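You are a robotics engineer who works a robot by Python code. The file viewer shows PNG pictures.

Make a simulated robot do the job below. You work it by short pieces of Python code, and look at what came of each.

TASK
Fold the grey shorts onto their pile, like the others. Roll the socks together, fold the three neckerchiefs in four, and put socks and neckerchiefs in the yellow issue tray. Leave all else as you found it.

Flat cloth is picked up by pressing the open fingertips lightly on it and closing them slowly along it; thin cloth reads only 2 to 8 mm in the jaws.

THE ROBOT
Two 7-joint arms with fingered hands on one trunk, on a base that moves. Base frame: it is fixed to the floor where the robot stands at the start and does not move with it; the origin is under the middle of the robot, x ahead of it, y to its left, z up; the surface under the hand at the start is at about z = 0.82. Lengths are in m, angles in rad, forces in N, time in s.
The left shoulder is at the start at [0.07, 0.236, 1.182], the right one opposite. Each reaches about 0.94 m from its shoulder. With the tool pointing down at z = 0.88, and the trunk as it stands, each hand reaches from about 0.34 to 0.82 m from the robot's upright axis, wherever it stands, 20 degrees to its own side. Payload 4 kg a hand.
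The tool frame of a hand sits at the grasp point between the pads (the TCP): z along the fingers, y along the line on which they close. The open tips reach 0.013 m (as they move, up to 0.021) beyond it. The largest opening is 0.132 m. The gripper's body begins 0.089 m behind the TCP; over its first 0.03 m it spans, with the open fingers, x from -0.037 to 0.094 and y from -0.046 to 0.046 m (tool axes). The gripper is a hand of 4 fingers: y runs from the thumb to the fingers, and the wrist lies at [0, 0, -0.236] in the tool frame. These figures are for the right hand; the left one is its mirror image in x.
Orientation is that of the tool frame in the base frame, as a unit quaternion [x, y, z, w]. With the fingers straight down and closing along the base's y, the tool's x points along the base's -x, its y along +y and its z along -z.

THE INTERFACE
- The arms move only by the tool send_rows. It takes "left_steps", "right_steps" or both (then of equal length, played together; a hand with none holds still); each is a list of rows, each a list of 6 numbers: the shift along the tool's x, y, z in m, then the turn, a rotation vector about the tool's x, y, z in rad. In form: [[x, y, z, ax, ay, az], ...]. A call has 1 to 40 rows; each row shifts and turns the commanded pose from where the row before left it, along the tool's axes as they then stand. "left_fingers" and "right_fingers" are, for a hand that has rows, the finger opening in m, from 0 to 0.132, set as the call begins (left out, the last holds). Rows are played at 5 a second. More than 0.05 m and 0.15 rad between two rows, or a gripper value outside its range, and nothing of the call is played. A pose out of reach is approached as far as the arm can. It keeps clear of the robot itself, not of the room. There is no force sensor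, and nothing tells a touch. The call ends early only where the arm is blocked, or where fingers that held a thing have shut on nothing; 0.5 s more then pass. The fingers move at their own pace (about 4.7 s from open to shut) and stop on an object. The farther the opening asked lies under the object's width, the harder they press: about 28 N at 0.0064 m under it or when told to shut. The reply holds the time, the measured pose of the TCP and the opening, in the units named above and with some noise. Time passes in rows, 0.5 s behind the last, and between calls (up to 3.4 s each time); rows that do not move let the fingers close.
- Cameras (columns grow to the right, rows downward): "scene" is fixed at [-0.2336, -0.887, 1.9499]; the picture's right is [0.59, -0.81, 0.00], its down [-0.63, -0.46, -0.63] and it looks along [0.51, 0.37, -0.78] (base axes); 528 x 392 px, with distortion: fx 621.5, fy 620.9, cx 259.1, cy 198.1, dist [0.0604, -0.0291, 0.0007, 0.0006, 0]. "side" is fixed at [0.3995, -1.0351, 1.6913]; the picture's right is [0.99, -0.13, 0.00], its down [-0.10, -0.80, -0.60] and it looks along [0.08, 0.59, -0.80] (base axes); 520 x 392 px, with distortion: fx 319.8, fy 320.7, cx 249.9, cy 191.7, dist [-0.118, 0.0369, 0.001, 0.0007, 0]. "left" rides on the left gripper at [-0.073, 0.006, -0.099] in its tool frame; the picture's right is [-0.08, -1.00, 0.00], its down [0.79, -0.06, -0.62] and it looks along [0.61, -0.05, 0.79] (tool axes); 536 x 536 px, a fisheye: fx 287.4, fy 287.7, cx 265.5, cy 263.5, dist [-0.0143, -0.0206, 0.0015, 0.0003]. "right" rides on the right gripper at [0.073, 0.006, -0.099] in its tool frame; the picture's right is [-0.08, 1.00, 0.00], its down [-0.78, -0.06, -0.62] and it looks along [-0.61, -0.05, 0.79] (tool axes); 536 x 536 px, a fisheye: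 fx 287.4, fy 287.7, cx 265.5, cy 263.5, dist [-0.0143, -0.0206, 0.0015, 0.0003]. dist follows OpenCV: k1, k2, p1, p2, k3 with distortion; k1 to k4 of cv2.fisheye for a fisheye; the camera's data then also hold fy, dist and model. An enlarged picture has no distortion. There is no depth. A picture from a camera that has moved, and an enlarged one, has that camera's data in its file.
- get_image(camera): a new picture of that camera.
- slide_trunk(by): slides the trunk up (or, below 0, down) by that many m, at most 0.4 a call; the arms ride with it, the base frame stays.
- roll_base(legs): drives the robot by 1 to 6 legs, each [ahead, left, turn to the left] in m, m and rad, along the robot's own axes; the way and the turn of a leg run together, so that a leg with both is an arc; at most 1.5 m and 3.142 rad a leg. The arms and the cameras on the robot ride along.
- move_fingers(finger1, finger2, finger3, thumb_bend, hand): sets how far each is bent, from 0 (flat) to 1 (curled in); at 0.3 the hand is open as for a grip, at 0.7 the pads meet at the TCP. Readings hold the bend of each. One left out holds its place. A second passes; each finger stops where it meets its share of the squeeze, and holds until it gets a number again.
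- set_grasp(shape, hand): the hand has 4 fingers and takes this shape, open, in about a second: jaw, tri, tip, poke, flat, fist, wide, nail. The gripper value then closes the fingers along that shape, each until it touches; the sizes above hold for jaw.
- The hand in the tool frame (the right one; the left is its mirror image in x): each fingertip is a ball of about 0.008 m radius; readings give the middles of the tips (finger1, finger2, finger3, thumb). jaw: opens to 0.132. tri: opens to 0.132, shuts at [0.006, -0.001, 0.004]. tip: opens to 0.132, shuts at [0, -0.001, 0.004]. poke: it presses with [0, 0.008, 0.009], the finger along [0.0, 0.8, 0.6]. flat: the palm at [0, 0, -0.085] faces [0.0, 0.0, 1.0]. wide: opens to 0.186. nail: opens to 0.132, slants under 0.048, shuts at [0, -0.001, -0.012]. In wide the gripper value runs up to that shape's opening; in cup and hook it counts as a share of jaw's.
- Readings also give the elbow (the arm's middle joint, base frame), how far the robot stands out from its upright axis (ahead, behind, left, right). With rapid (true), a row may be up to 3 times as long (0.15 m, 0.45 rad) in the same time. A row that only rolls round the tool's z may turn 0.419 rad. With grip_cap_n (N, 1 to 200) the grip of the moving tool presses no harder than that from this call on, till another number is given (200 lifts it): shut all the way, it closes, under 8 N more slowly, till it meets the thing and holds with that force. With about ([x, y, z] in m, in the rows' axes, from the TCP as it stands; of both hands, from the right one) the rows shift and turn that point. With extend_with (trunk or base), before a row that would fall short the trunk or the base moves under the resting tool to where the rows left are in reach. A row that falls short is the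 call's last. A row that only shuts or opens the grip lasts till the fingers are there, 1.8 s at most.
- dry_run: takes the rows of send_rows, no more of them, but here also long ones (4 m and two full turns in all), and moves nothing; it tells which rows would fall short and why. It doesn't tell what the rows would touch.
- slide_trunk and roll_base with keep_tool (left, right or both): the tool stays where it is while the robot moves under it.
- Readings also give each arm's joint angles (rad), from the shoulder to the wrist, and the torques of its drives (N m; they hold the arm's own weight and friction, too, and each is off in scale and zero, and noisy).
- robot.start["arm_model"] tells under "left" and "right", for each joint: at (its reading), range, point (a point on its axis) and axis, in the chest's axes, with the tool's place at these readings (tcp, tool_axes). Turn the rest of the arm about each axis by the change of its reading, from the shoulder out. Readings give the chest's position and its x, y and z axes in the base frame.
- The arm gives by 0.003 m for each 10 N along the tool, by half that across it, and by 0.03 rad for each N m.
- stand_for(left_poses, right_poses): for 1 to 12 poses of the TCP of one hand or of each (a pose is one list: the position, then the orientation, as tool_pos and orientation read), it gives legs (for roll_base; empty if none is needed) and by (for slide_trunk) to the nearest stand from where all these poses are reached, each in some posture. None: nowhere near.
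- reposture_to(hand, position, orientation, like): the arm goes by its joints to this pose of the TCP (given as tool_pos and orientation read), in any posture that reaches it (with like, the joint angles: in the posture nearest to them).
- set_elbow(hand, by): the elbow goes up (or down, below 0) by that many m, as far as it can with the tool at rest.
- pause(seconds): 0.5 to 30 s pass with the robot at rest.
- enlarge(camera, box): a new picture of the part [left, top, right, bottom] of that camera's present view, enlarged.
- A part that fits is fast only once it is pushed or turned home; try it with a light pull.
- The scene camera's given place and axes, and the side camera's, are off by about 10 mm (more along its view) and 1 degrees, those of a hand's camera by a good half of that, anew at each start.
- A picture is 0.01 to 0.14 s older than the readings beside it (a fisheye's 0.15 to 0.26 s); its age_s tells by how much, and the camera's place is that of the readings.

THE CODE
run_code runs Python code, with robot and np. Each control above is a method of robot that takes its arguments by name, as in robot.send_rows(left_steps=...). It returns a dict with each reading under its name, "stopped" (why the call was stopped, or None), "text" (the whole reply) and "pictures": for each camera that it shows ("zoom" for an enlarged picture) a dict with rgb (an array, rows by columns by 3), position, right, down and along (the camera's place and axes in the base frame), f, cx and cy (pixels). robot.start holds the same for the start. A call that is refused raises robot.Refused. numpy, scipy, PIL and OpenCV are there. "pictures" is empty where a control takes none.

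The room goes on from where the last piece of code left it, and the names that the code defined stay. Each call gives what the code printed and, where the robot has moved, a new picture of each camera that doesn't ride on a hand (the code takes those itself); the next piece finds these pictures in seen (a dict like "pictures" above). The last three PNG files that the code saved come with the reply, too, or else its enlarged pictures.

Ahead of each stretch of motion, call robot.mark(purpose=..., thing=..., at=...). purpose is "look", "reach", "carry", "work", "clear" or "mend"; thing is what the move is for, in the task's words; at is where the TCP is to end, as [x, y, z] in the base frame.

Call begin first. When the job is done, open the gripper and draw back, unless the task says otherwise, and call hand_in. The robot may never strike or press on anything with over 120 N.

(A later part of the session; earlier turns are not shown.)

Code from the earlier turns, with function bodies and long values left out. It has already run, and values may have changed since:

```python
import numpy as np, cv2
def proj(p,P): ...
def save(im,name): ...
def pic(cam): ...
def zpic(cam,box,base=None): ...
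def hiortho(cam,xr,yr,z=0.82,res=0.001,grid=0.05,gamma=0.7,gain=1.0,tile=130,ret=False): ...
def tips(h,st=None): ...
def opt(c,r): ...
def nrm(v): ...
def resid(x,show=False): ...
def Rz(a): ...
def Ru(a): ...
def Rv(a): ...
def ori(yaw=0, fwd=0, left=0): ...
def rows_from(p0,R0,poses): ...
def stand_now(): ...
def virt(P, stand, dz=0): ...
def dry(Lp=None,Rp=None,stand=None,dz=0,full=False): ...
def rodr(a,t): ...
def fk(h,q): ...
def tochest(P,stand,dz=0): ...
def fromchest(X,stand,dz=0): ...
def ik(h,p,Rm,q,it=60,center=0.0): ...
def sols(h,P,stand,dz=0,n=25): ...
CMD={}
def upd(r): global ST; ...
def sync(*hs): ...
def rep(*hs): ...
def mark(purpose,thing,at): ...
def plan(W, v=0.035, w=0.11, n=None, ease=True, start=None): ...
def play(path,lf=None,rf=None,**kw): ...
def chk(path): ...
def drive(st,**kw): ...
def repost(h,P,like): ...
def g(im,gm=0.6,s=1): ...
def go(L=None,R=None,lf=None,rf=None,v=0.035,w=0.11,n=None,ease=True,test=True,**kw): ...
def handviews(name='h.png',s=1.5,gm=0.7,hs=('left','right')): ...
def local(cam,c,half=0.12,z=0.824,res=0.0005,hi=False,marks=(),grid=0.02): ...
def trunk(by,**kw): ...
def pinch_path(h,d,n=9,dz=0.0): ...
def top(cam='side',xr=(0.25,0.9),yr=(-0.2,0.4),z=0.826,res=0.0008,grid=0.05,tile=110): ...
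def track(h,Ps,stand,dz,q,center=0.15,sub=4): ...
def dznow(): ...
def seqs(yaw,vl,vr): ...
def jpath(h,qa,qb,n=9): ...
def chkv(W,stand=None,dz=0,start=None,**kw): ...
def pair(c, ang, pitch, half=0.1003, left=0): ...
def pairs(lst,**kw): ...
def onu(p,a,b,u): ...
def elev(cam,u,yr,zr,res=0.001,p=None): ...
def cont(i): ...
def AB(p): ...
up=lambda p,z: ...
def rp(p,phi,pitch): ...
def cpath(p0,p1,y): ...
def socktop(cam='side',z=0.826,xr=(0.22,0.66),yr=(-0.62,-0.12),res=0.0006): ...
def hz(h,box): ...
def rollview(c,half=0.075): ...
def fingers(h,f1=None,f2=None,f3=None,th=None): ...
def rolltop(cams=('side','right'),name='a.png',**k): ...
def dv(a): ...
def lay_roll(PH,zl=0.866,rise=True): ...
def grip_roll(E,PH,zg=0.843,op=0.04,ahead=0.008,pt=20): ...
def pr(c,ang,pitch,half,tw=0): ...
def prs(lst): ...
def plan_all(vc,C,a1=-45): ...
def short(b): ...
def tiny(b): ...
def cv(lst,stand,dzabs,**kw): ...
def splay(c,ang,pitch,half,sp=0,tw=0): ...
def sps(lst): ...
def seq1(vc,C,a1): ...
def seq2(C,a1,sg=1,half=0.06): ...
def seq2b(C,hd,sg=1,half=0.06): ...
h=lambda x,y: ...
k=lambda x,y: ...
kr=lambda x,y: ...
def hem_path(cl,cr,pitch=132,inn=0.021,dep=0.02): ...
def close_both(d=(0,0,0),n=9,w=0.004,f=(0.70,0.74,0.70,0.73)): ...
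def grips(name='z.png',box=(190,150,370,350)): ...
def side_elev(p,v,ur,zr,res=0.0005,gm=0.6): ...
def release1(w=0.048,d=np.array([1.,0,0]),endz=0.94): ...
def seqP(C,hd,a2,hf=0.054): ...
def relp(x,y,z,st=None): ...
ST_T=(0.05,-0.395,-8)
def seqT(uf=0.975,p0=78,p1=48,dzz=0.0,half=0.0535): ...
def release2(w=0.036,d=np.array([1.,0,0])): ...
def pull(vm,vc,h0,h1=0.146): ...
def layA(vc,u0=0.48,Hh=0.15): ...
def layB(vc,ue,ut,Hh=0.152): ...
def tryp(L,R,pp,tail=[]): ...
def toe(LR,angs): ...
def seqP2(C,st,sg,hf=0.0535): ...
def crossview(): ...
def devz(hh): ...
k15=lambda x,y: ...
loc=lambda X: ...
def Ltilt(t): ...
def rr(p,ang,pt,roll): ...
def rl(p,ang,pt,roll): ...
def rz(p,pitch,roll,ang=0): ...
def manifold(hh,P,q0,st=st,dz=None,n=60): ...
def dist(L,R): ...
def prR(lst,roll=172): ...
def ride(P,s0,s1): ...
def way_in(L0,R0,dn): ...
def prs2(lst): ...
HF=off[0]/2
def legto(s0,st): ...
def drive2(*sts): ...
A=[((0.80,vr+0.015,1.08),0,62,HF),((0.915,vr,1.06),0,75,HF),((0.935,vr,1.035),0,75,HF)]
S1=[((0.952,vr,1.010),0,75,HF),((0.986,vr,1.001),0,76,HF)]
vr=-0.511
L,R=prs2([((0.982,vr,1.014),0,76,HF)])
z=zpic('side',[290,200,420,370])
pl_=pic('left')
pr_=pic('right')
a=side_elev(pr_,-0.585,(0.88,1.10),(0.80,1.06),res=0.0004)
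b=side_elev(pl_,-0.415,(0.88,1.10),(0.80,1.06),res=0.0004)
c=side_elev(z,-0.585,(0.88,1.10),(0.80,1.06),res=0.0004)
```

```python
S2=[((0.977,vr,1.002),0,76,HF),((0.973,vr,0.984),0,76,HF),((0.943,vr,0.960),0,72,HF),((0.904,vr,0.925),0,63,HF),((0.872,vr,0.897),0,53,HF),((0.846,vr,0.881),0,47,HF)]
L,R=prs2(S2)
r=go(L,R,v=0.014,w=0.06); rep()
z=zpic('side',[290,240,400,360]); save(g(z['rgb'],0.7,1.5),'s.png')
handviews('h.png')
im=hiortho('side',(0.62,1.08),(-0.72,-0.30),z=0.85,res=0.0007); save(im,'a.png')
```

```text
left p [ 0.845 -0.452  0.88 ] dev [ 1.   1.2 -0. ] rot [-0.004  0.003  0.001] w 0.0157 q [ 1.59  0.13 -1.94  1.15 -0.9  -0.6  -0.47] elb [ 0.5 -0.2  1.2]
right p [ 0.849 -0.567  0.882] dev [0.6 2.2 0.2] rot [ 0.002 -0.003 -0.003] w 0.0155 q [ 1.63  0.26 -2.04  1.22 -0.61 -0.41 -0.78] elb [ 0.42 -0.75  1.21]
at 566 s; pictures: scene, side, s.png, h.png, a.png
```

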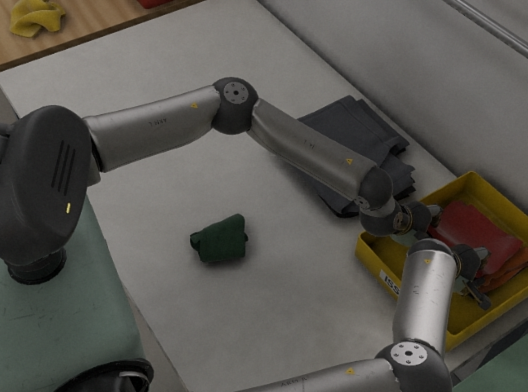

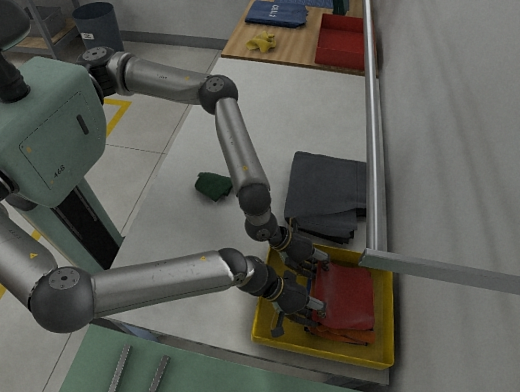

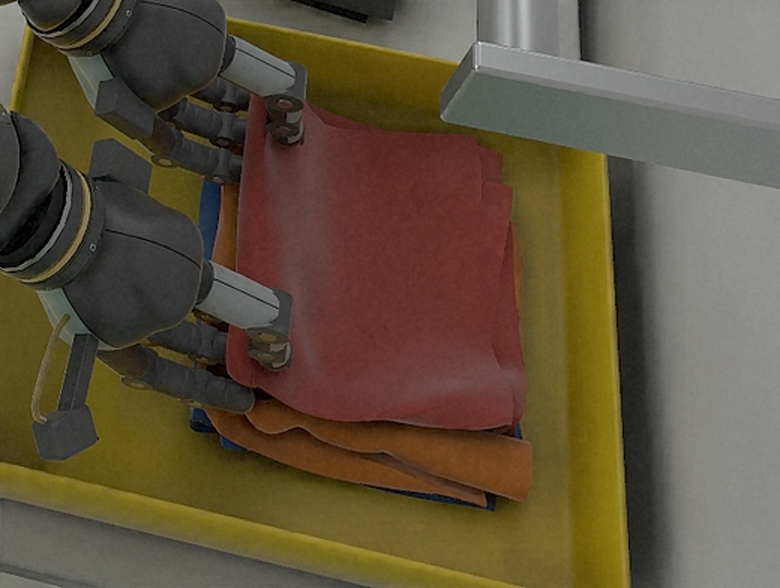

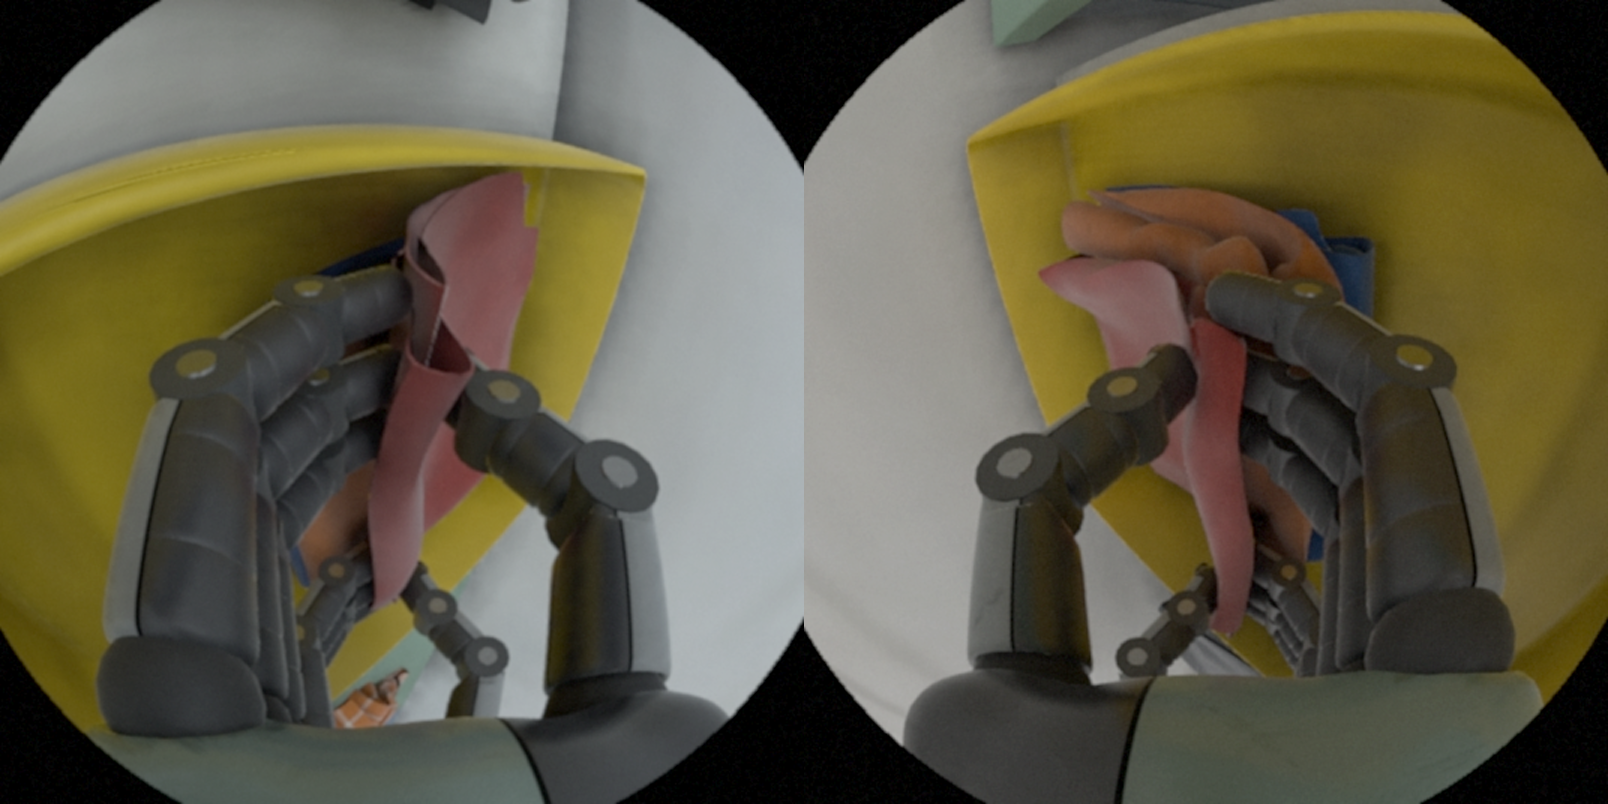

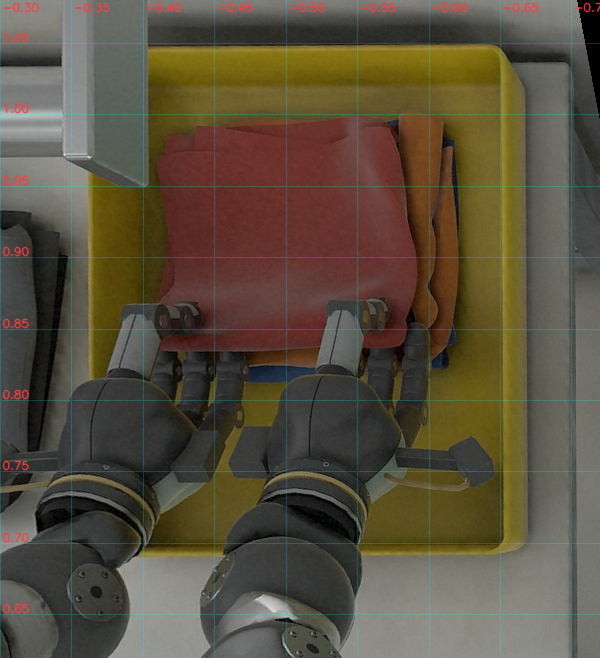

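```python
mark('clear','red neckerchief',CMD['right'][0]+[-0.058,0,0.11])
r=release2(); rep()
z=zpic('side',[290,240,400,360]); save(g(z['rgb'],0.7,1.5),'s.png')
handviews('h.png')
im=hiortho('side',(0.62,1.08),(-0.72,-0.30),z=0.85,res=0.0007); save(im,'a.png')
```

```text
left p [ 0.785 -0.452  0.991] dev [-0.5  0.8  0.7] rot [-0.002  0.001 -0.   ] w 0.0353 q [ 1.75  0.21 -1.77  1.46 -1.26 -0.62 -0.23] elb [ 0.5  -0.17  1.26]
right p [ 0.79  -0.568  0.992] dev [-0.3  0.8  0.1] rot [0.001 0.002 0.001] w 0.0367 q [ 1.84  0.41 -1.93  1.57 -0.87 -0.45 -0.62] elb [ 0.39 -0.79  1.28]
at 570 s; pictures: scene, side, s.png, h.png, a.png
```

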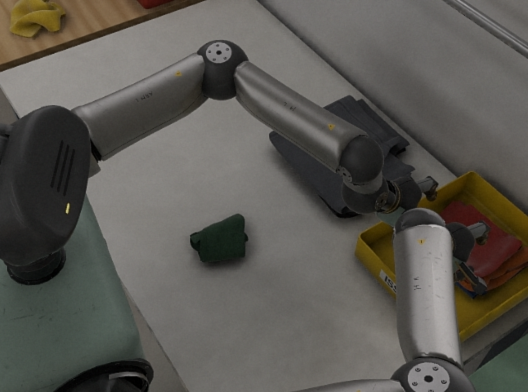

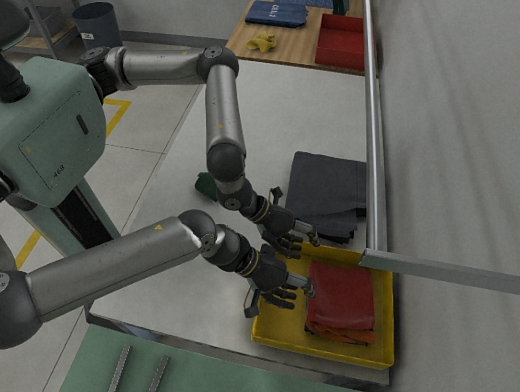

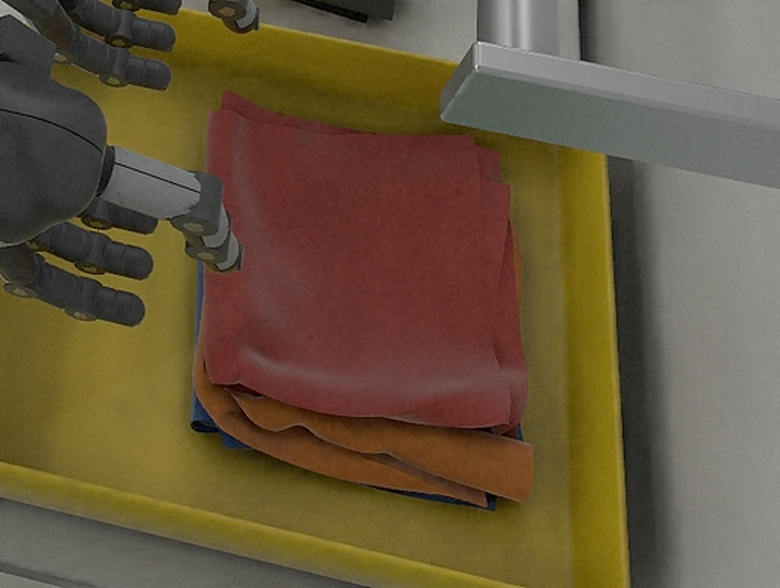

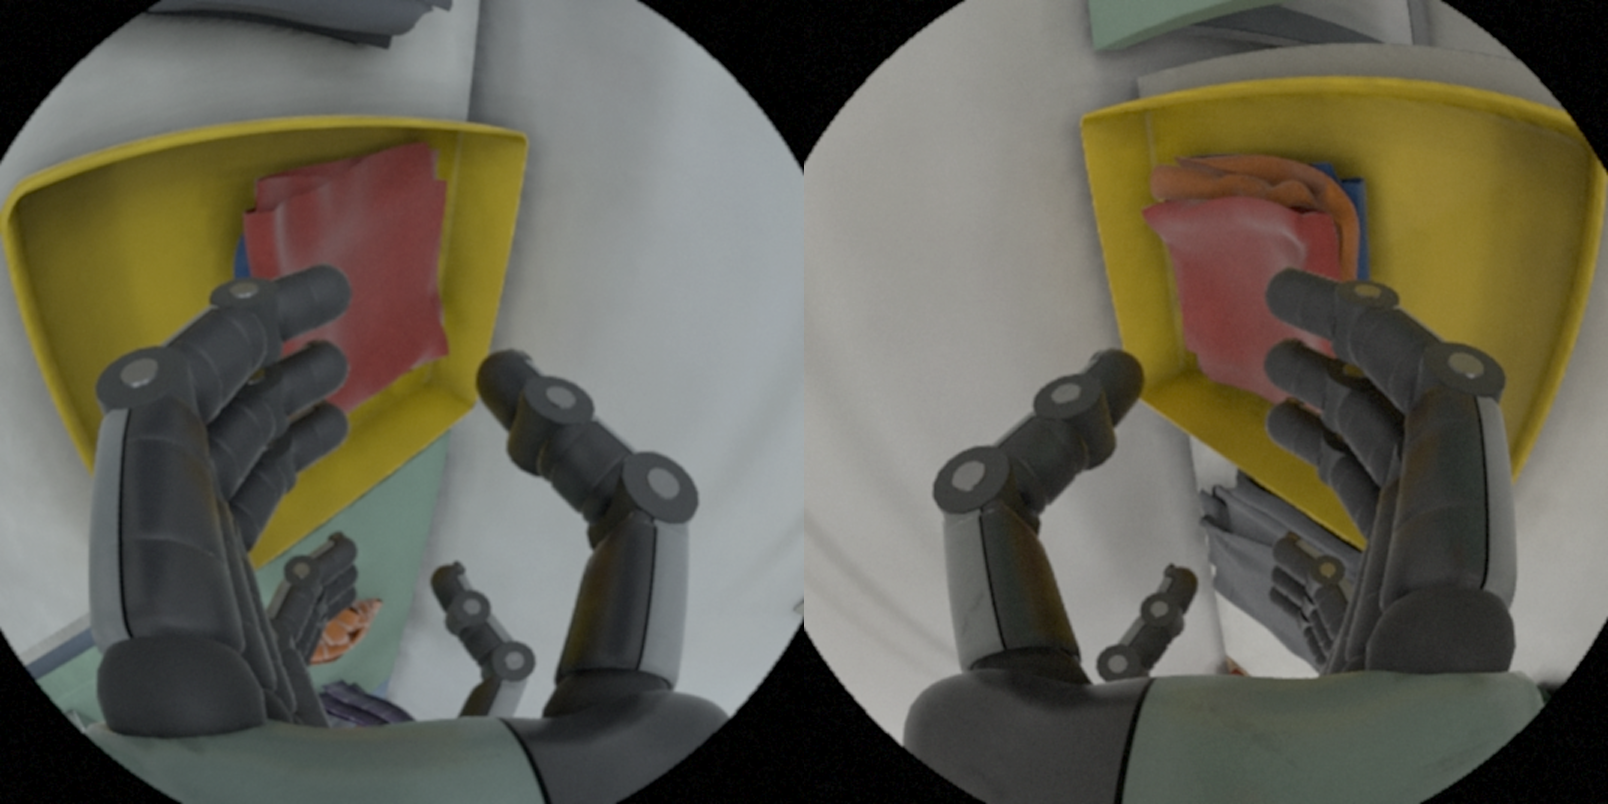

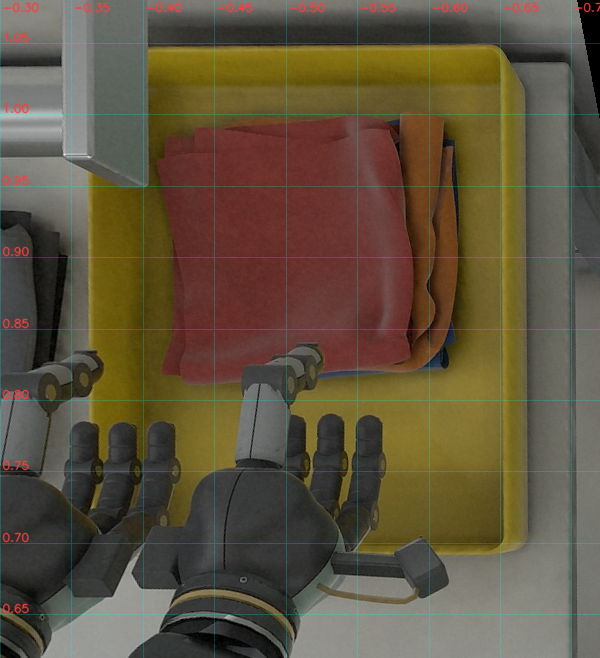

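```python
zs=zpic('scene',[180,200,260,275]); zd=zpic('side',[180,160,250,215])
save(np.hstack([g(zs['rgb'],0.55,1.5)[:585],g(zd['rgb'],0.55,1.5)[:585]]),'s.png')
a=hiortho('scene',(0.36,0.58),(-0.32,-0.10),z=0.845,res=0.0004,gamma=0.55,grid=0.02)
save(a,'a.png')
```

```text
at 570 s; pictures: s.png, a.png
```

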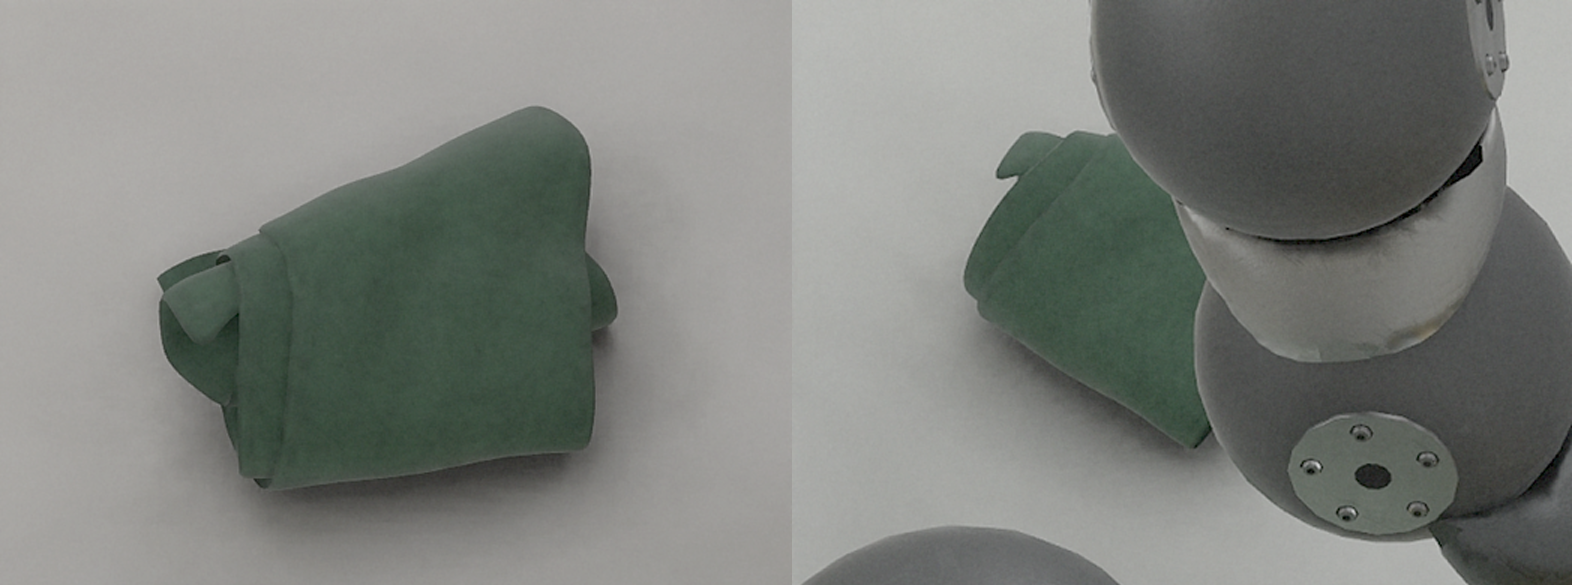

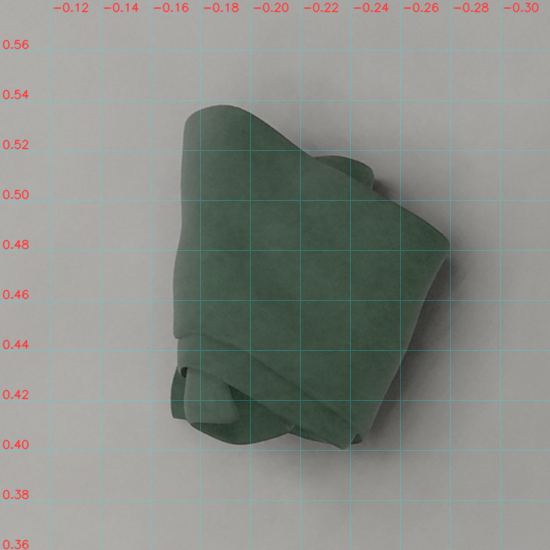

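```python
G=np.array([0.455,-0.215,0.84]); yaw=-15
Rw=[(np.array([0.63,-0.40,1.01]),Rz(-45)@ori(90,25)),(up(G,0.935),ori(yaw))]
Lw=[(np.array([0.66,-0.17,1.03]),ori(90,47)),(np.array([0.50,0.06,1.0]),Rz(-15)@ori(90,47))]
p=plan({'left':Lw,'right':Rw},v=0.04,w=0.14); print(len(p['left']),tiny(chk(p)))
rest=[(up(G,0.838),ori(yaw)),(up(G,1.0),ori(yaw)),(np.array([0.765,-0.45,1.0]),ori(yaw,10)),(np.array([0.768,-0.45,0.93]),ori(yaw,10)),(np.array([0.768,-0.54,0.845]),ori(yaw,10)),(np.array([0.768,-0.54,0.97]),ori(yaw,10))]
p=plan({'left':Lw+[Lw[-1]]*len(rest),'right':Rw+rest},v=0.045,w=0.14); print(len(p['left']),tiny(chk(p)))
```

```text
18 [('right', '11, 12, 13', "the arm would meet the robot's body", '0.018 m and 0.087 rad')]
52 [('right', '7, 8, 9, 10, 11, 12, 13, 14, 15, 16, 17', "the arm would meet the robot's body", '0.056 m and 0.192 rad')]
at 570 s; pictures: scene, side
```

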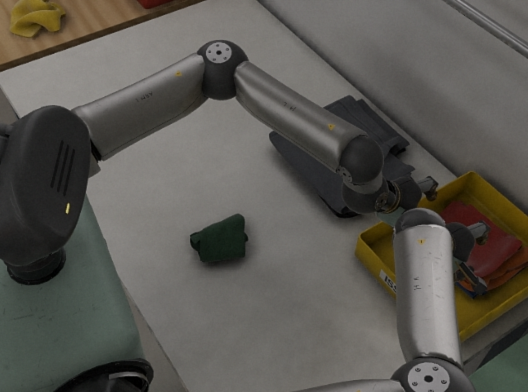

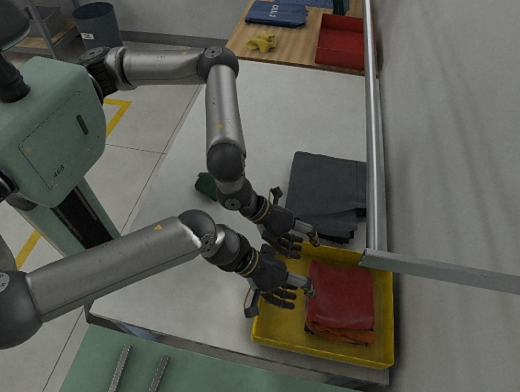

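```python
Lw=[(np.array([0.64,-0.33,1.01]),Rz(-50)@ori(90,25)),(up(G,0.935),ori(yaw))]
Rw=[(np.array([0.70,-0.66,1.03]),Rz(8)@ori(90,47)),(np.array([0.60,-0.76,1.05]),Rz(10)@ori(90,47))]
p=plan({'left':Lw,'right':Rw},v=0.04,w=0.14); print(len(p['left']),tiny(chk(p)))
for pt in (0,10,15):
  for vv in (-0.50,-0.53,-0.56):
    rest=[(up(G,0.838),ori(yaw)),(up(G,1.0),ori(yaw)),(np.array([0.765,vv+0.08,1.0]),ori(yaw,pt)),(np.array([0.768,vv+0.08,0.93]),ori(yaw,pt)),(np.array([0.768,vv,0.845]),ori(yaw,pt)),(np.array([0.768,vv,0.95]),ori(yaw,pt))]
    p=plan({'left':Lw+rest,'right':Rw+[Rw[-1]]*len(rest)},v=0.045,w=0.14); print(pt,vv,len(p['left']),tiny(chk(p)))
```

```text
16 ['OK']
0 -0.5 49 [('left', '20, 22, 23, 24, 25', 'joint 3 at its end', '0.006 m and 0.0 rad')]
0 -0.53 50 [('left', '20, 21, 22, 23, 24, 25', 'joint 3 at its end', '0.016 m and 0.0 rad')]
0 -0.56 50 [('left', '20, 21, 22, 23, 24, 25', 'joint 3 at its end', '0.027 m and 0.0 rad')]
10 -0.5 49 ['OK']
10 -0.53 50 [('left', '23, 24, 25', 'joint 2, 3 at its end', '0.018 m and 0.0 rad')]
10 -0.56 50 [('left', '23, 24, 25', 'joint 2, 3 at its end', '0.051 m and 0.0 rad')]
15 -0.5 49 ['OK']
15 -0.53 50 ['OK']
15 -0.56 50 [('left', '23, 24, 25', 'joint 2, 3 at its end', '0.019 m and 0.0 rad')]
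at 570 s; pictures: scene, side
```

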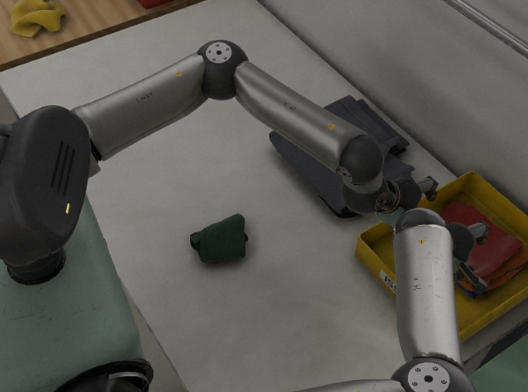

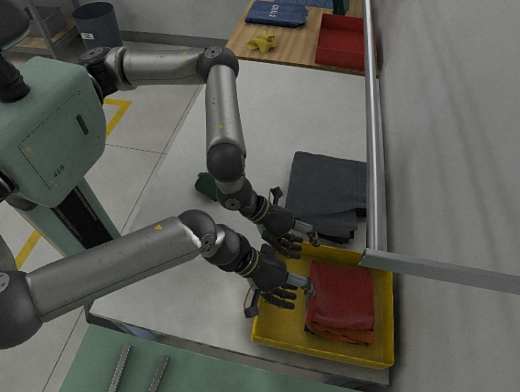

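```python
mark('reach','socks',G)
r=go(Lw,Rw,0.128,0.06,v=0.04,w=0.14); rep()
zs=zpic('scene',[160,170,280,290]); zd=zpic('side',[170,140,260,220])
save(np.hstack([g(zs['rgb'],0.55,1.5)[:585],g(zd['rgb'],0.55,1.5)[:585]]),'s.png')
handviews('h.png',gm=0.55)
a=hiortho('left',(0.36,0.58),(-0.32,-0.10),z=0.845,res=0.0004,gamma=0.55,grid=0.02); b=hiortho('side',(0.36,0.58),(-0.32,-0.10),z=0.845,res=0.0004,gamma=0.55,grid=0.02)
save(np.hstack([a,b]),'a.png'); print(tips('left').round(3))
```

```text
left p [ 0.455 -0.214  0.935] dev [-0.4  0.6  0.3] rot [0.002 0.004 0.001] w 0.1267 q [ 2.11  0.92 -2.05  2.42 -1.31  0.19 -1.81] elb [0.4  0.06 1.32]
right p [ 0.6  -0.76  1.05] dev [-0.4  0.4  0.5] rot [ 0.001 -0.005 -0.001] w 0.0594 q [ 2.11  1.32 -1.96  2.2  -0.9  -0.25 -1.05] elb [ 0.15 -0.98  1.26]
[[ 0.496 -0.152  0.931]
 [ 0.474 -0.145  0.93 ]
 [ 0.451 -0.139  0.929]
 [ 0.435 -0.284  0.932]]
at 574 s; pictures: scene, side, s.png, h.png, a.png
```

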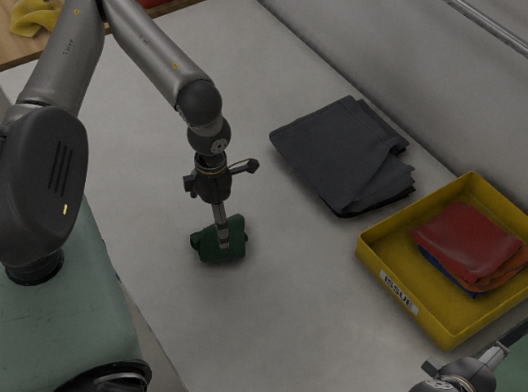

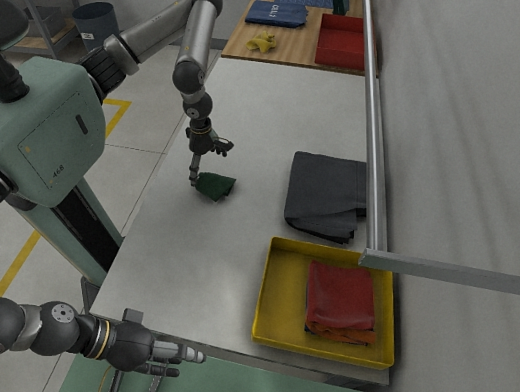

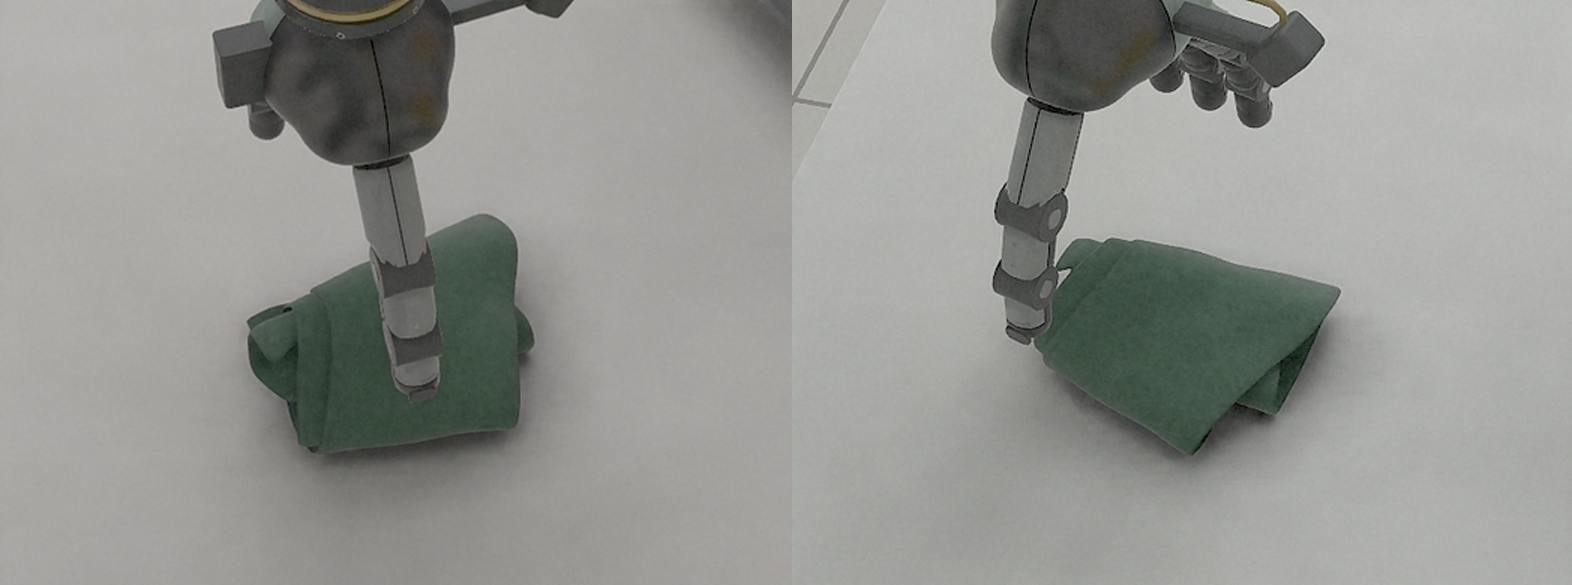

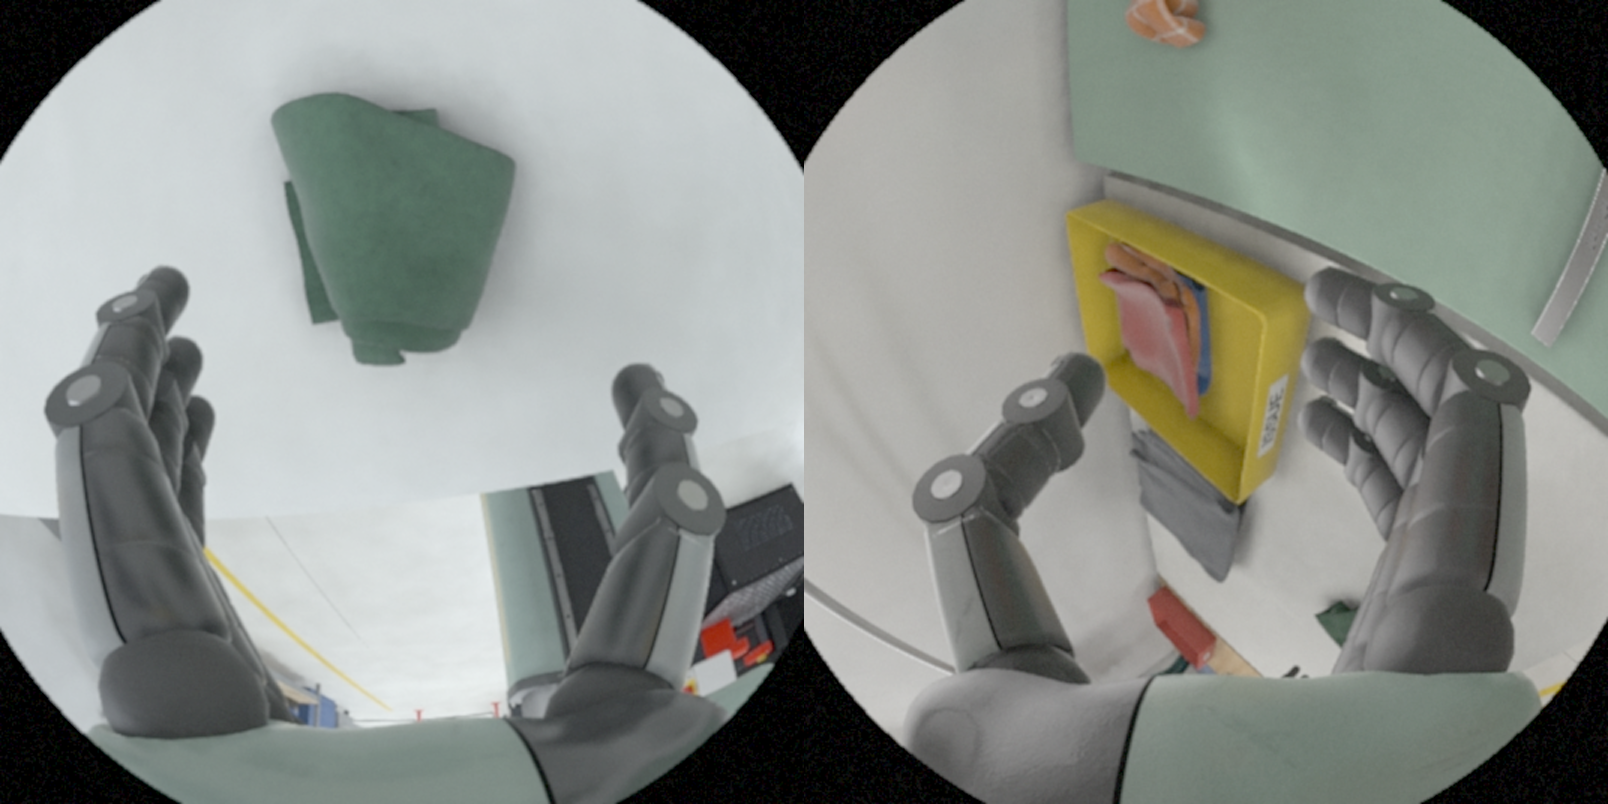

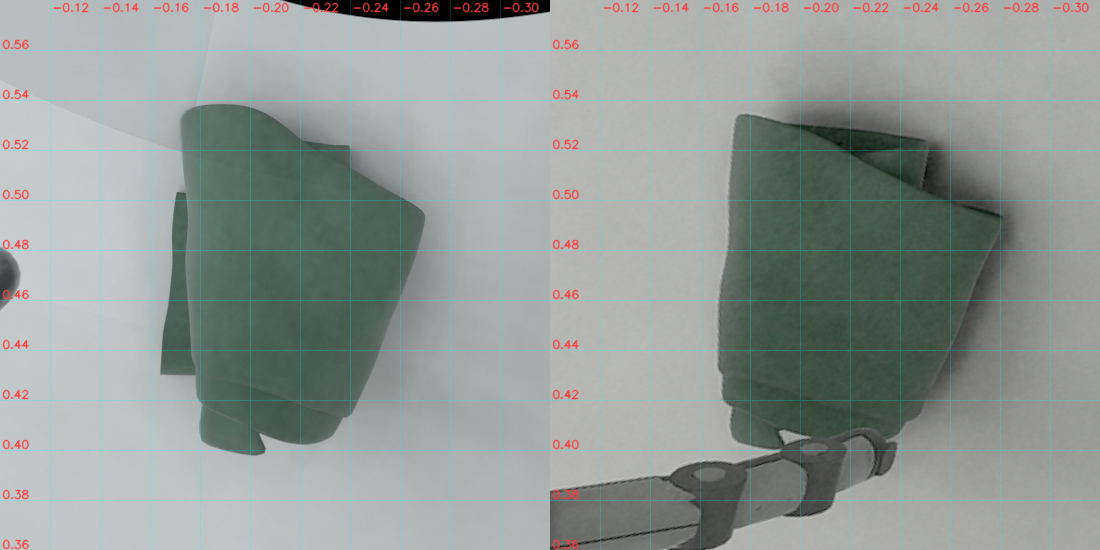

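```python
G=np.array([0.461,-0.215,0.839])
r=go([(up(G,0.87),ori(yaw)),(G,ori(yaw))],None,0.108,v=0.025); rep('left')
r=play({'left':pinch_path('left',[0,0,0],n=11)},0.040,grip_cap_n=6); rep('left')
zs=zpic('scene',[160,170,280,290]); zd=zpic('side',[170,140,260,220])
save(np.hstack([g(zs['rgb'],0.55,1.5)[:585],g(zd['rgb'],0.55,1.5)[:585]]),'s.png')
zl_=hz('left',[110,70,430,390]); save(g(zl_['rgb'],0.55,1.6),'z.png'); print(tips('left').round(3))
```

```text
left p [ 0.461 -0.214  0.839] dev [-0.2  0.7 -0.3] rot [-0.     0.004  0.001] w 0.1057 q [ 1.88  0.87 -2.16  2.31 -1.18 -0.09 -1.9 ] elb [0.43 0.04 1.27]
left p [ 0.461 -0.214  0.839] dev [-0.2  0.9  0.2] rot [-0.002  0.004  0.001] w 0.0329 q [ 1.88  0.87 -2.16  2.31 -1.18 -0.09 -1.9 ] elb [0.43 0.04 1.27]
[[ 0.488 -0.2    0.834]
 [ 0.466 -0.194  0.834]
 [ 0.444 -0.189  0.835]
 [ 0.452 -0.244  0.835]]
at 580 s; pictures: scene, side, s.png, z.png
```

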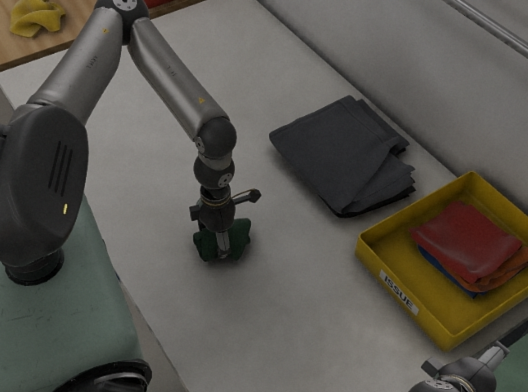

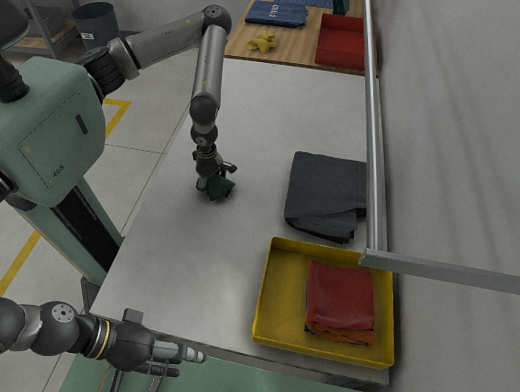

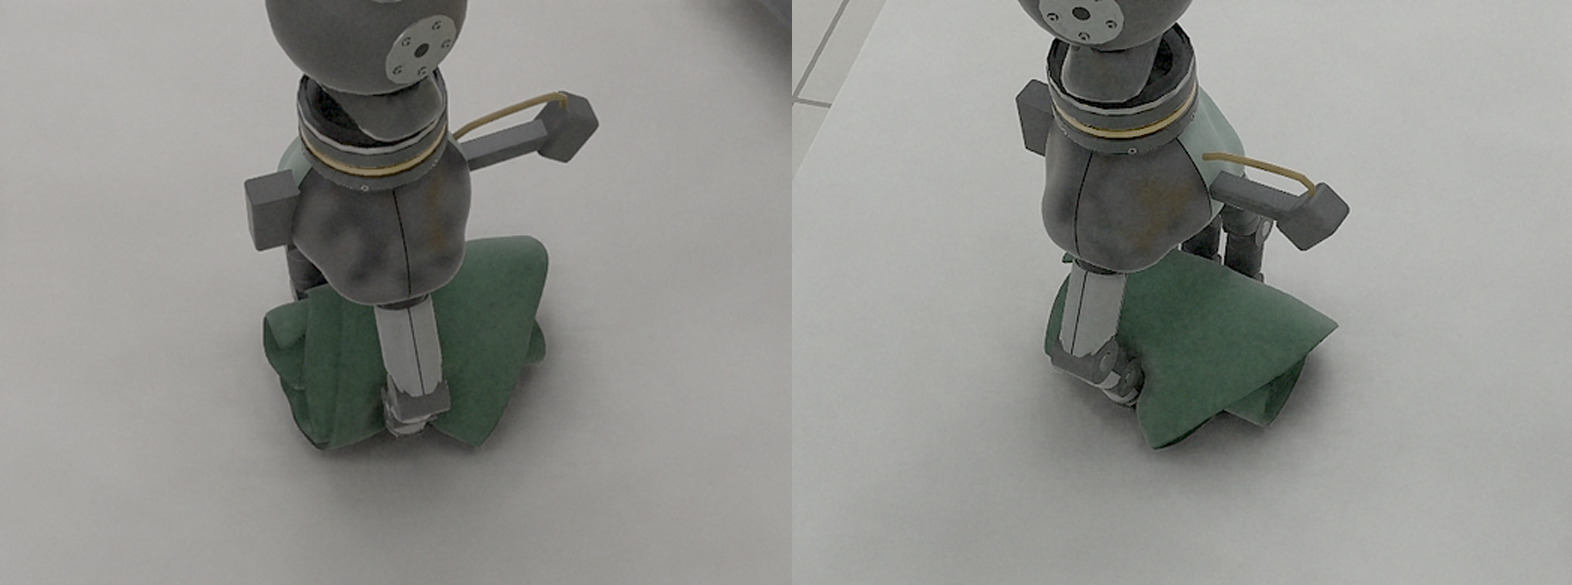

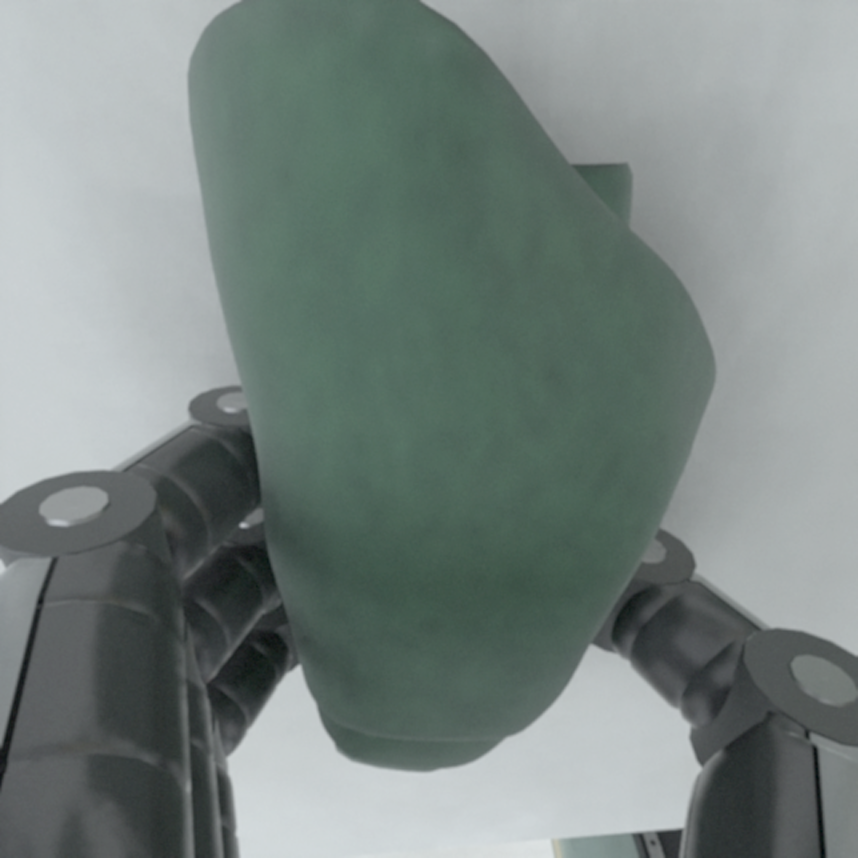

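```python
mark('carry','socks',[0.768,-0.53,0.845])
r=go([(up(G,0.895),ori(yaw))],None,v=0.015); rep('left')
zs=zpic('scene',[160,170,280,290]); zd=zpic('side',[170,130,260,210])
save(np.hstack([g(zs['rgb'],0.55,1.5)[:585],g(zd['rgb'],0.55,1.5)[:585]]),'s.png')
zl_=hz('left',[110,40,430,390]); pr_=pic('right'); w=proj(pr_,up(G,0.88)); print(w)
zr_=hz('right',[w[0]-45,w[1]-45,w[0]+45,w[1]+45])
save(np.hstack([g(zl_['rgb'],0.55,1.5),g(zr_['rgb'],0.55,1.5)]),'z.png')
```

```text
left p [ 0.461 -0.214  0.895] dev [0.3 0.9 0.1] rot [-0.     0.004  0.001] w 0.0302 q [ 2.02  0.89 -2.11  2.37 -1.25  0.07 -1.85] elb [0.41 0.05 1.3 ]
[356.665 433.067]
at 582 s; pictures: scene, side, s.png, z.png
```

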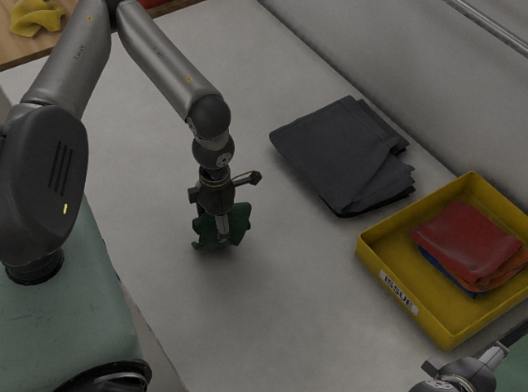

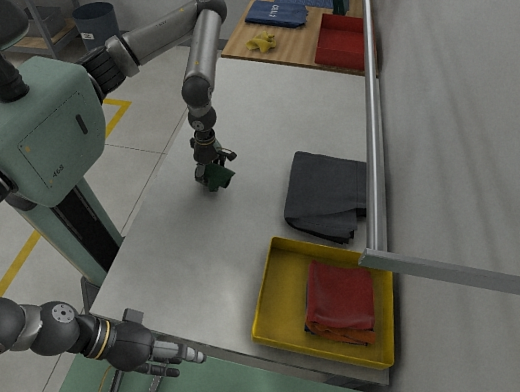

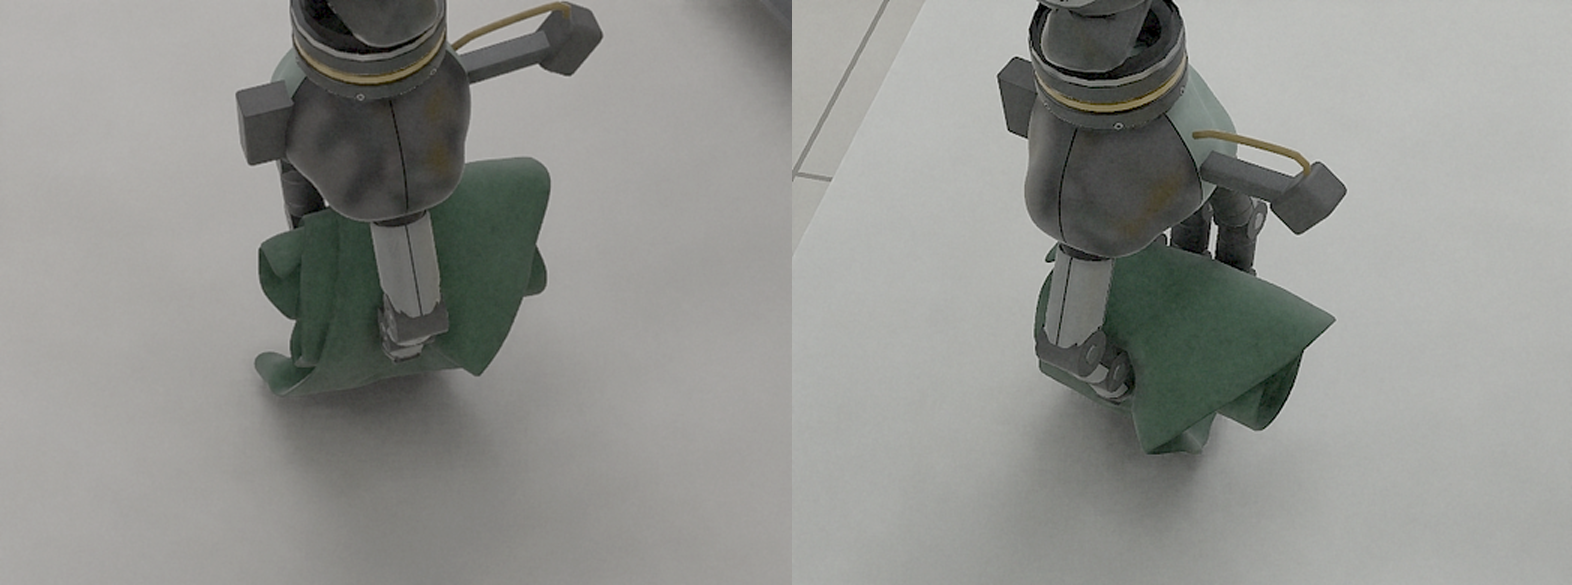

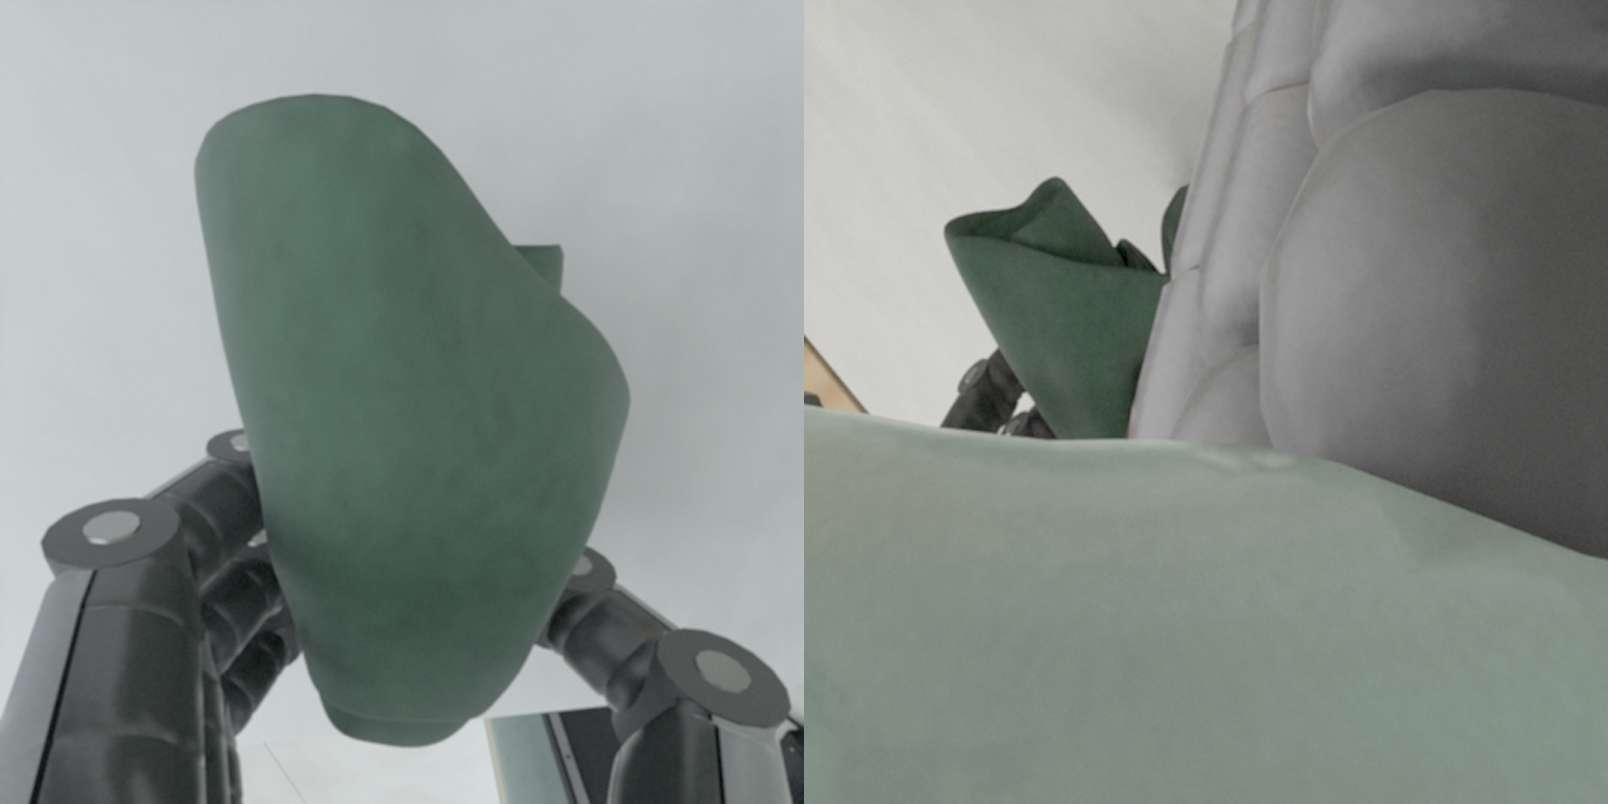

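```python
Lw=[(up(G,0.965),ori(yaw)),(np.array([0.60,-0.33,1.005]),ori(yaw,6)),(np.array([0.760,-0.465,0.985]),ori(yaw,12))]
r=go(Lw,None,v=0.028); rep('left')
def look_roll(c,name='s.png'):
    out=[]
    for cam in('scene','side','right'):
        p=pic(cam); w=proj(p,np.asarray(c)); s=p['f']*0.11/np.linalg.norm(np.asarray(c)-p['position']); H,W=p['rgb'].shape[:2]
        box=[max(0,w[0]-s),max(0,w[1]-s),min(W,w[0]+s),min(H,w[1]+s)]
        z=hz(cam,box) if cam=='right' else zpic(cam,box); LZ[cam]=z
        im=g(z['rgb'],0.55,1.2); o=np.zeros((644,644,3),np.uint8); o[:im.shape[0],:im.shape[1]]=im[:644,:644]; out.append(o)
    save(np.hstack(out),name)
LZ={}
look_roll(CMD['left'][0]-[0,0,0.02]); handviews('h.png',gm=0.55)
```

```text
left p [ 0.76  -0.464  0.986] dev [0.3 0.7 0.5] rot [-0.003 -0.001  0.001] w 0.0212 q [ 1.96 -0.08 -2.19  0.91 -1.17  0.5  -2.23] elb [ 0.47 -0.27  1.32]
at 587 s; pictures: scene, side, s.png, h.png
```

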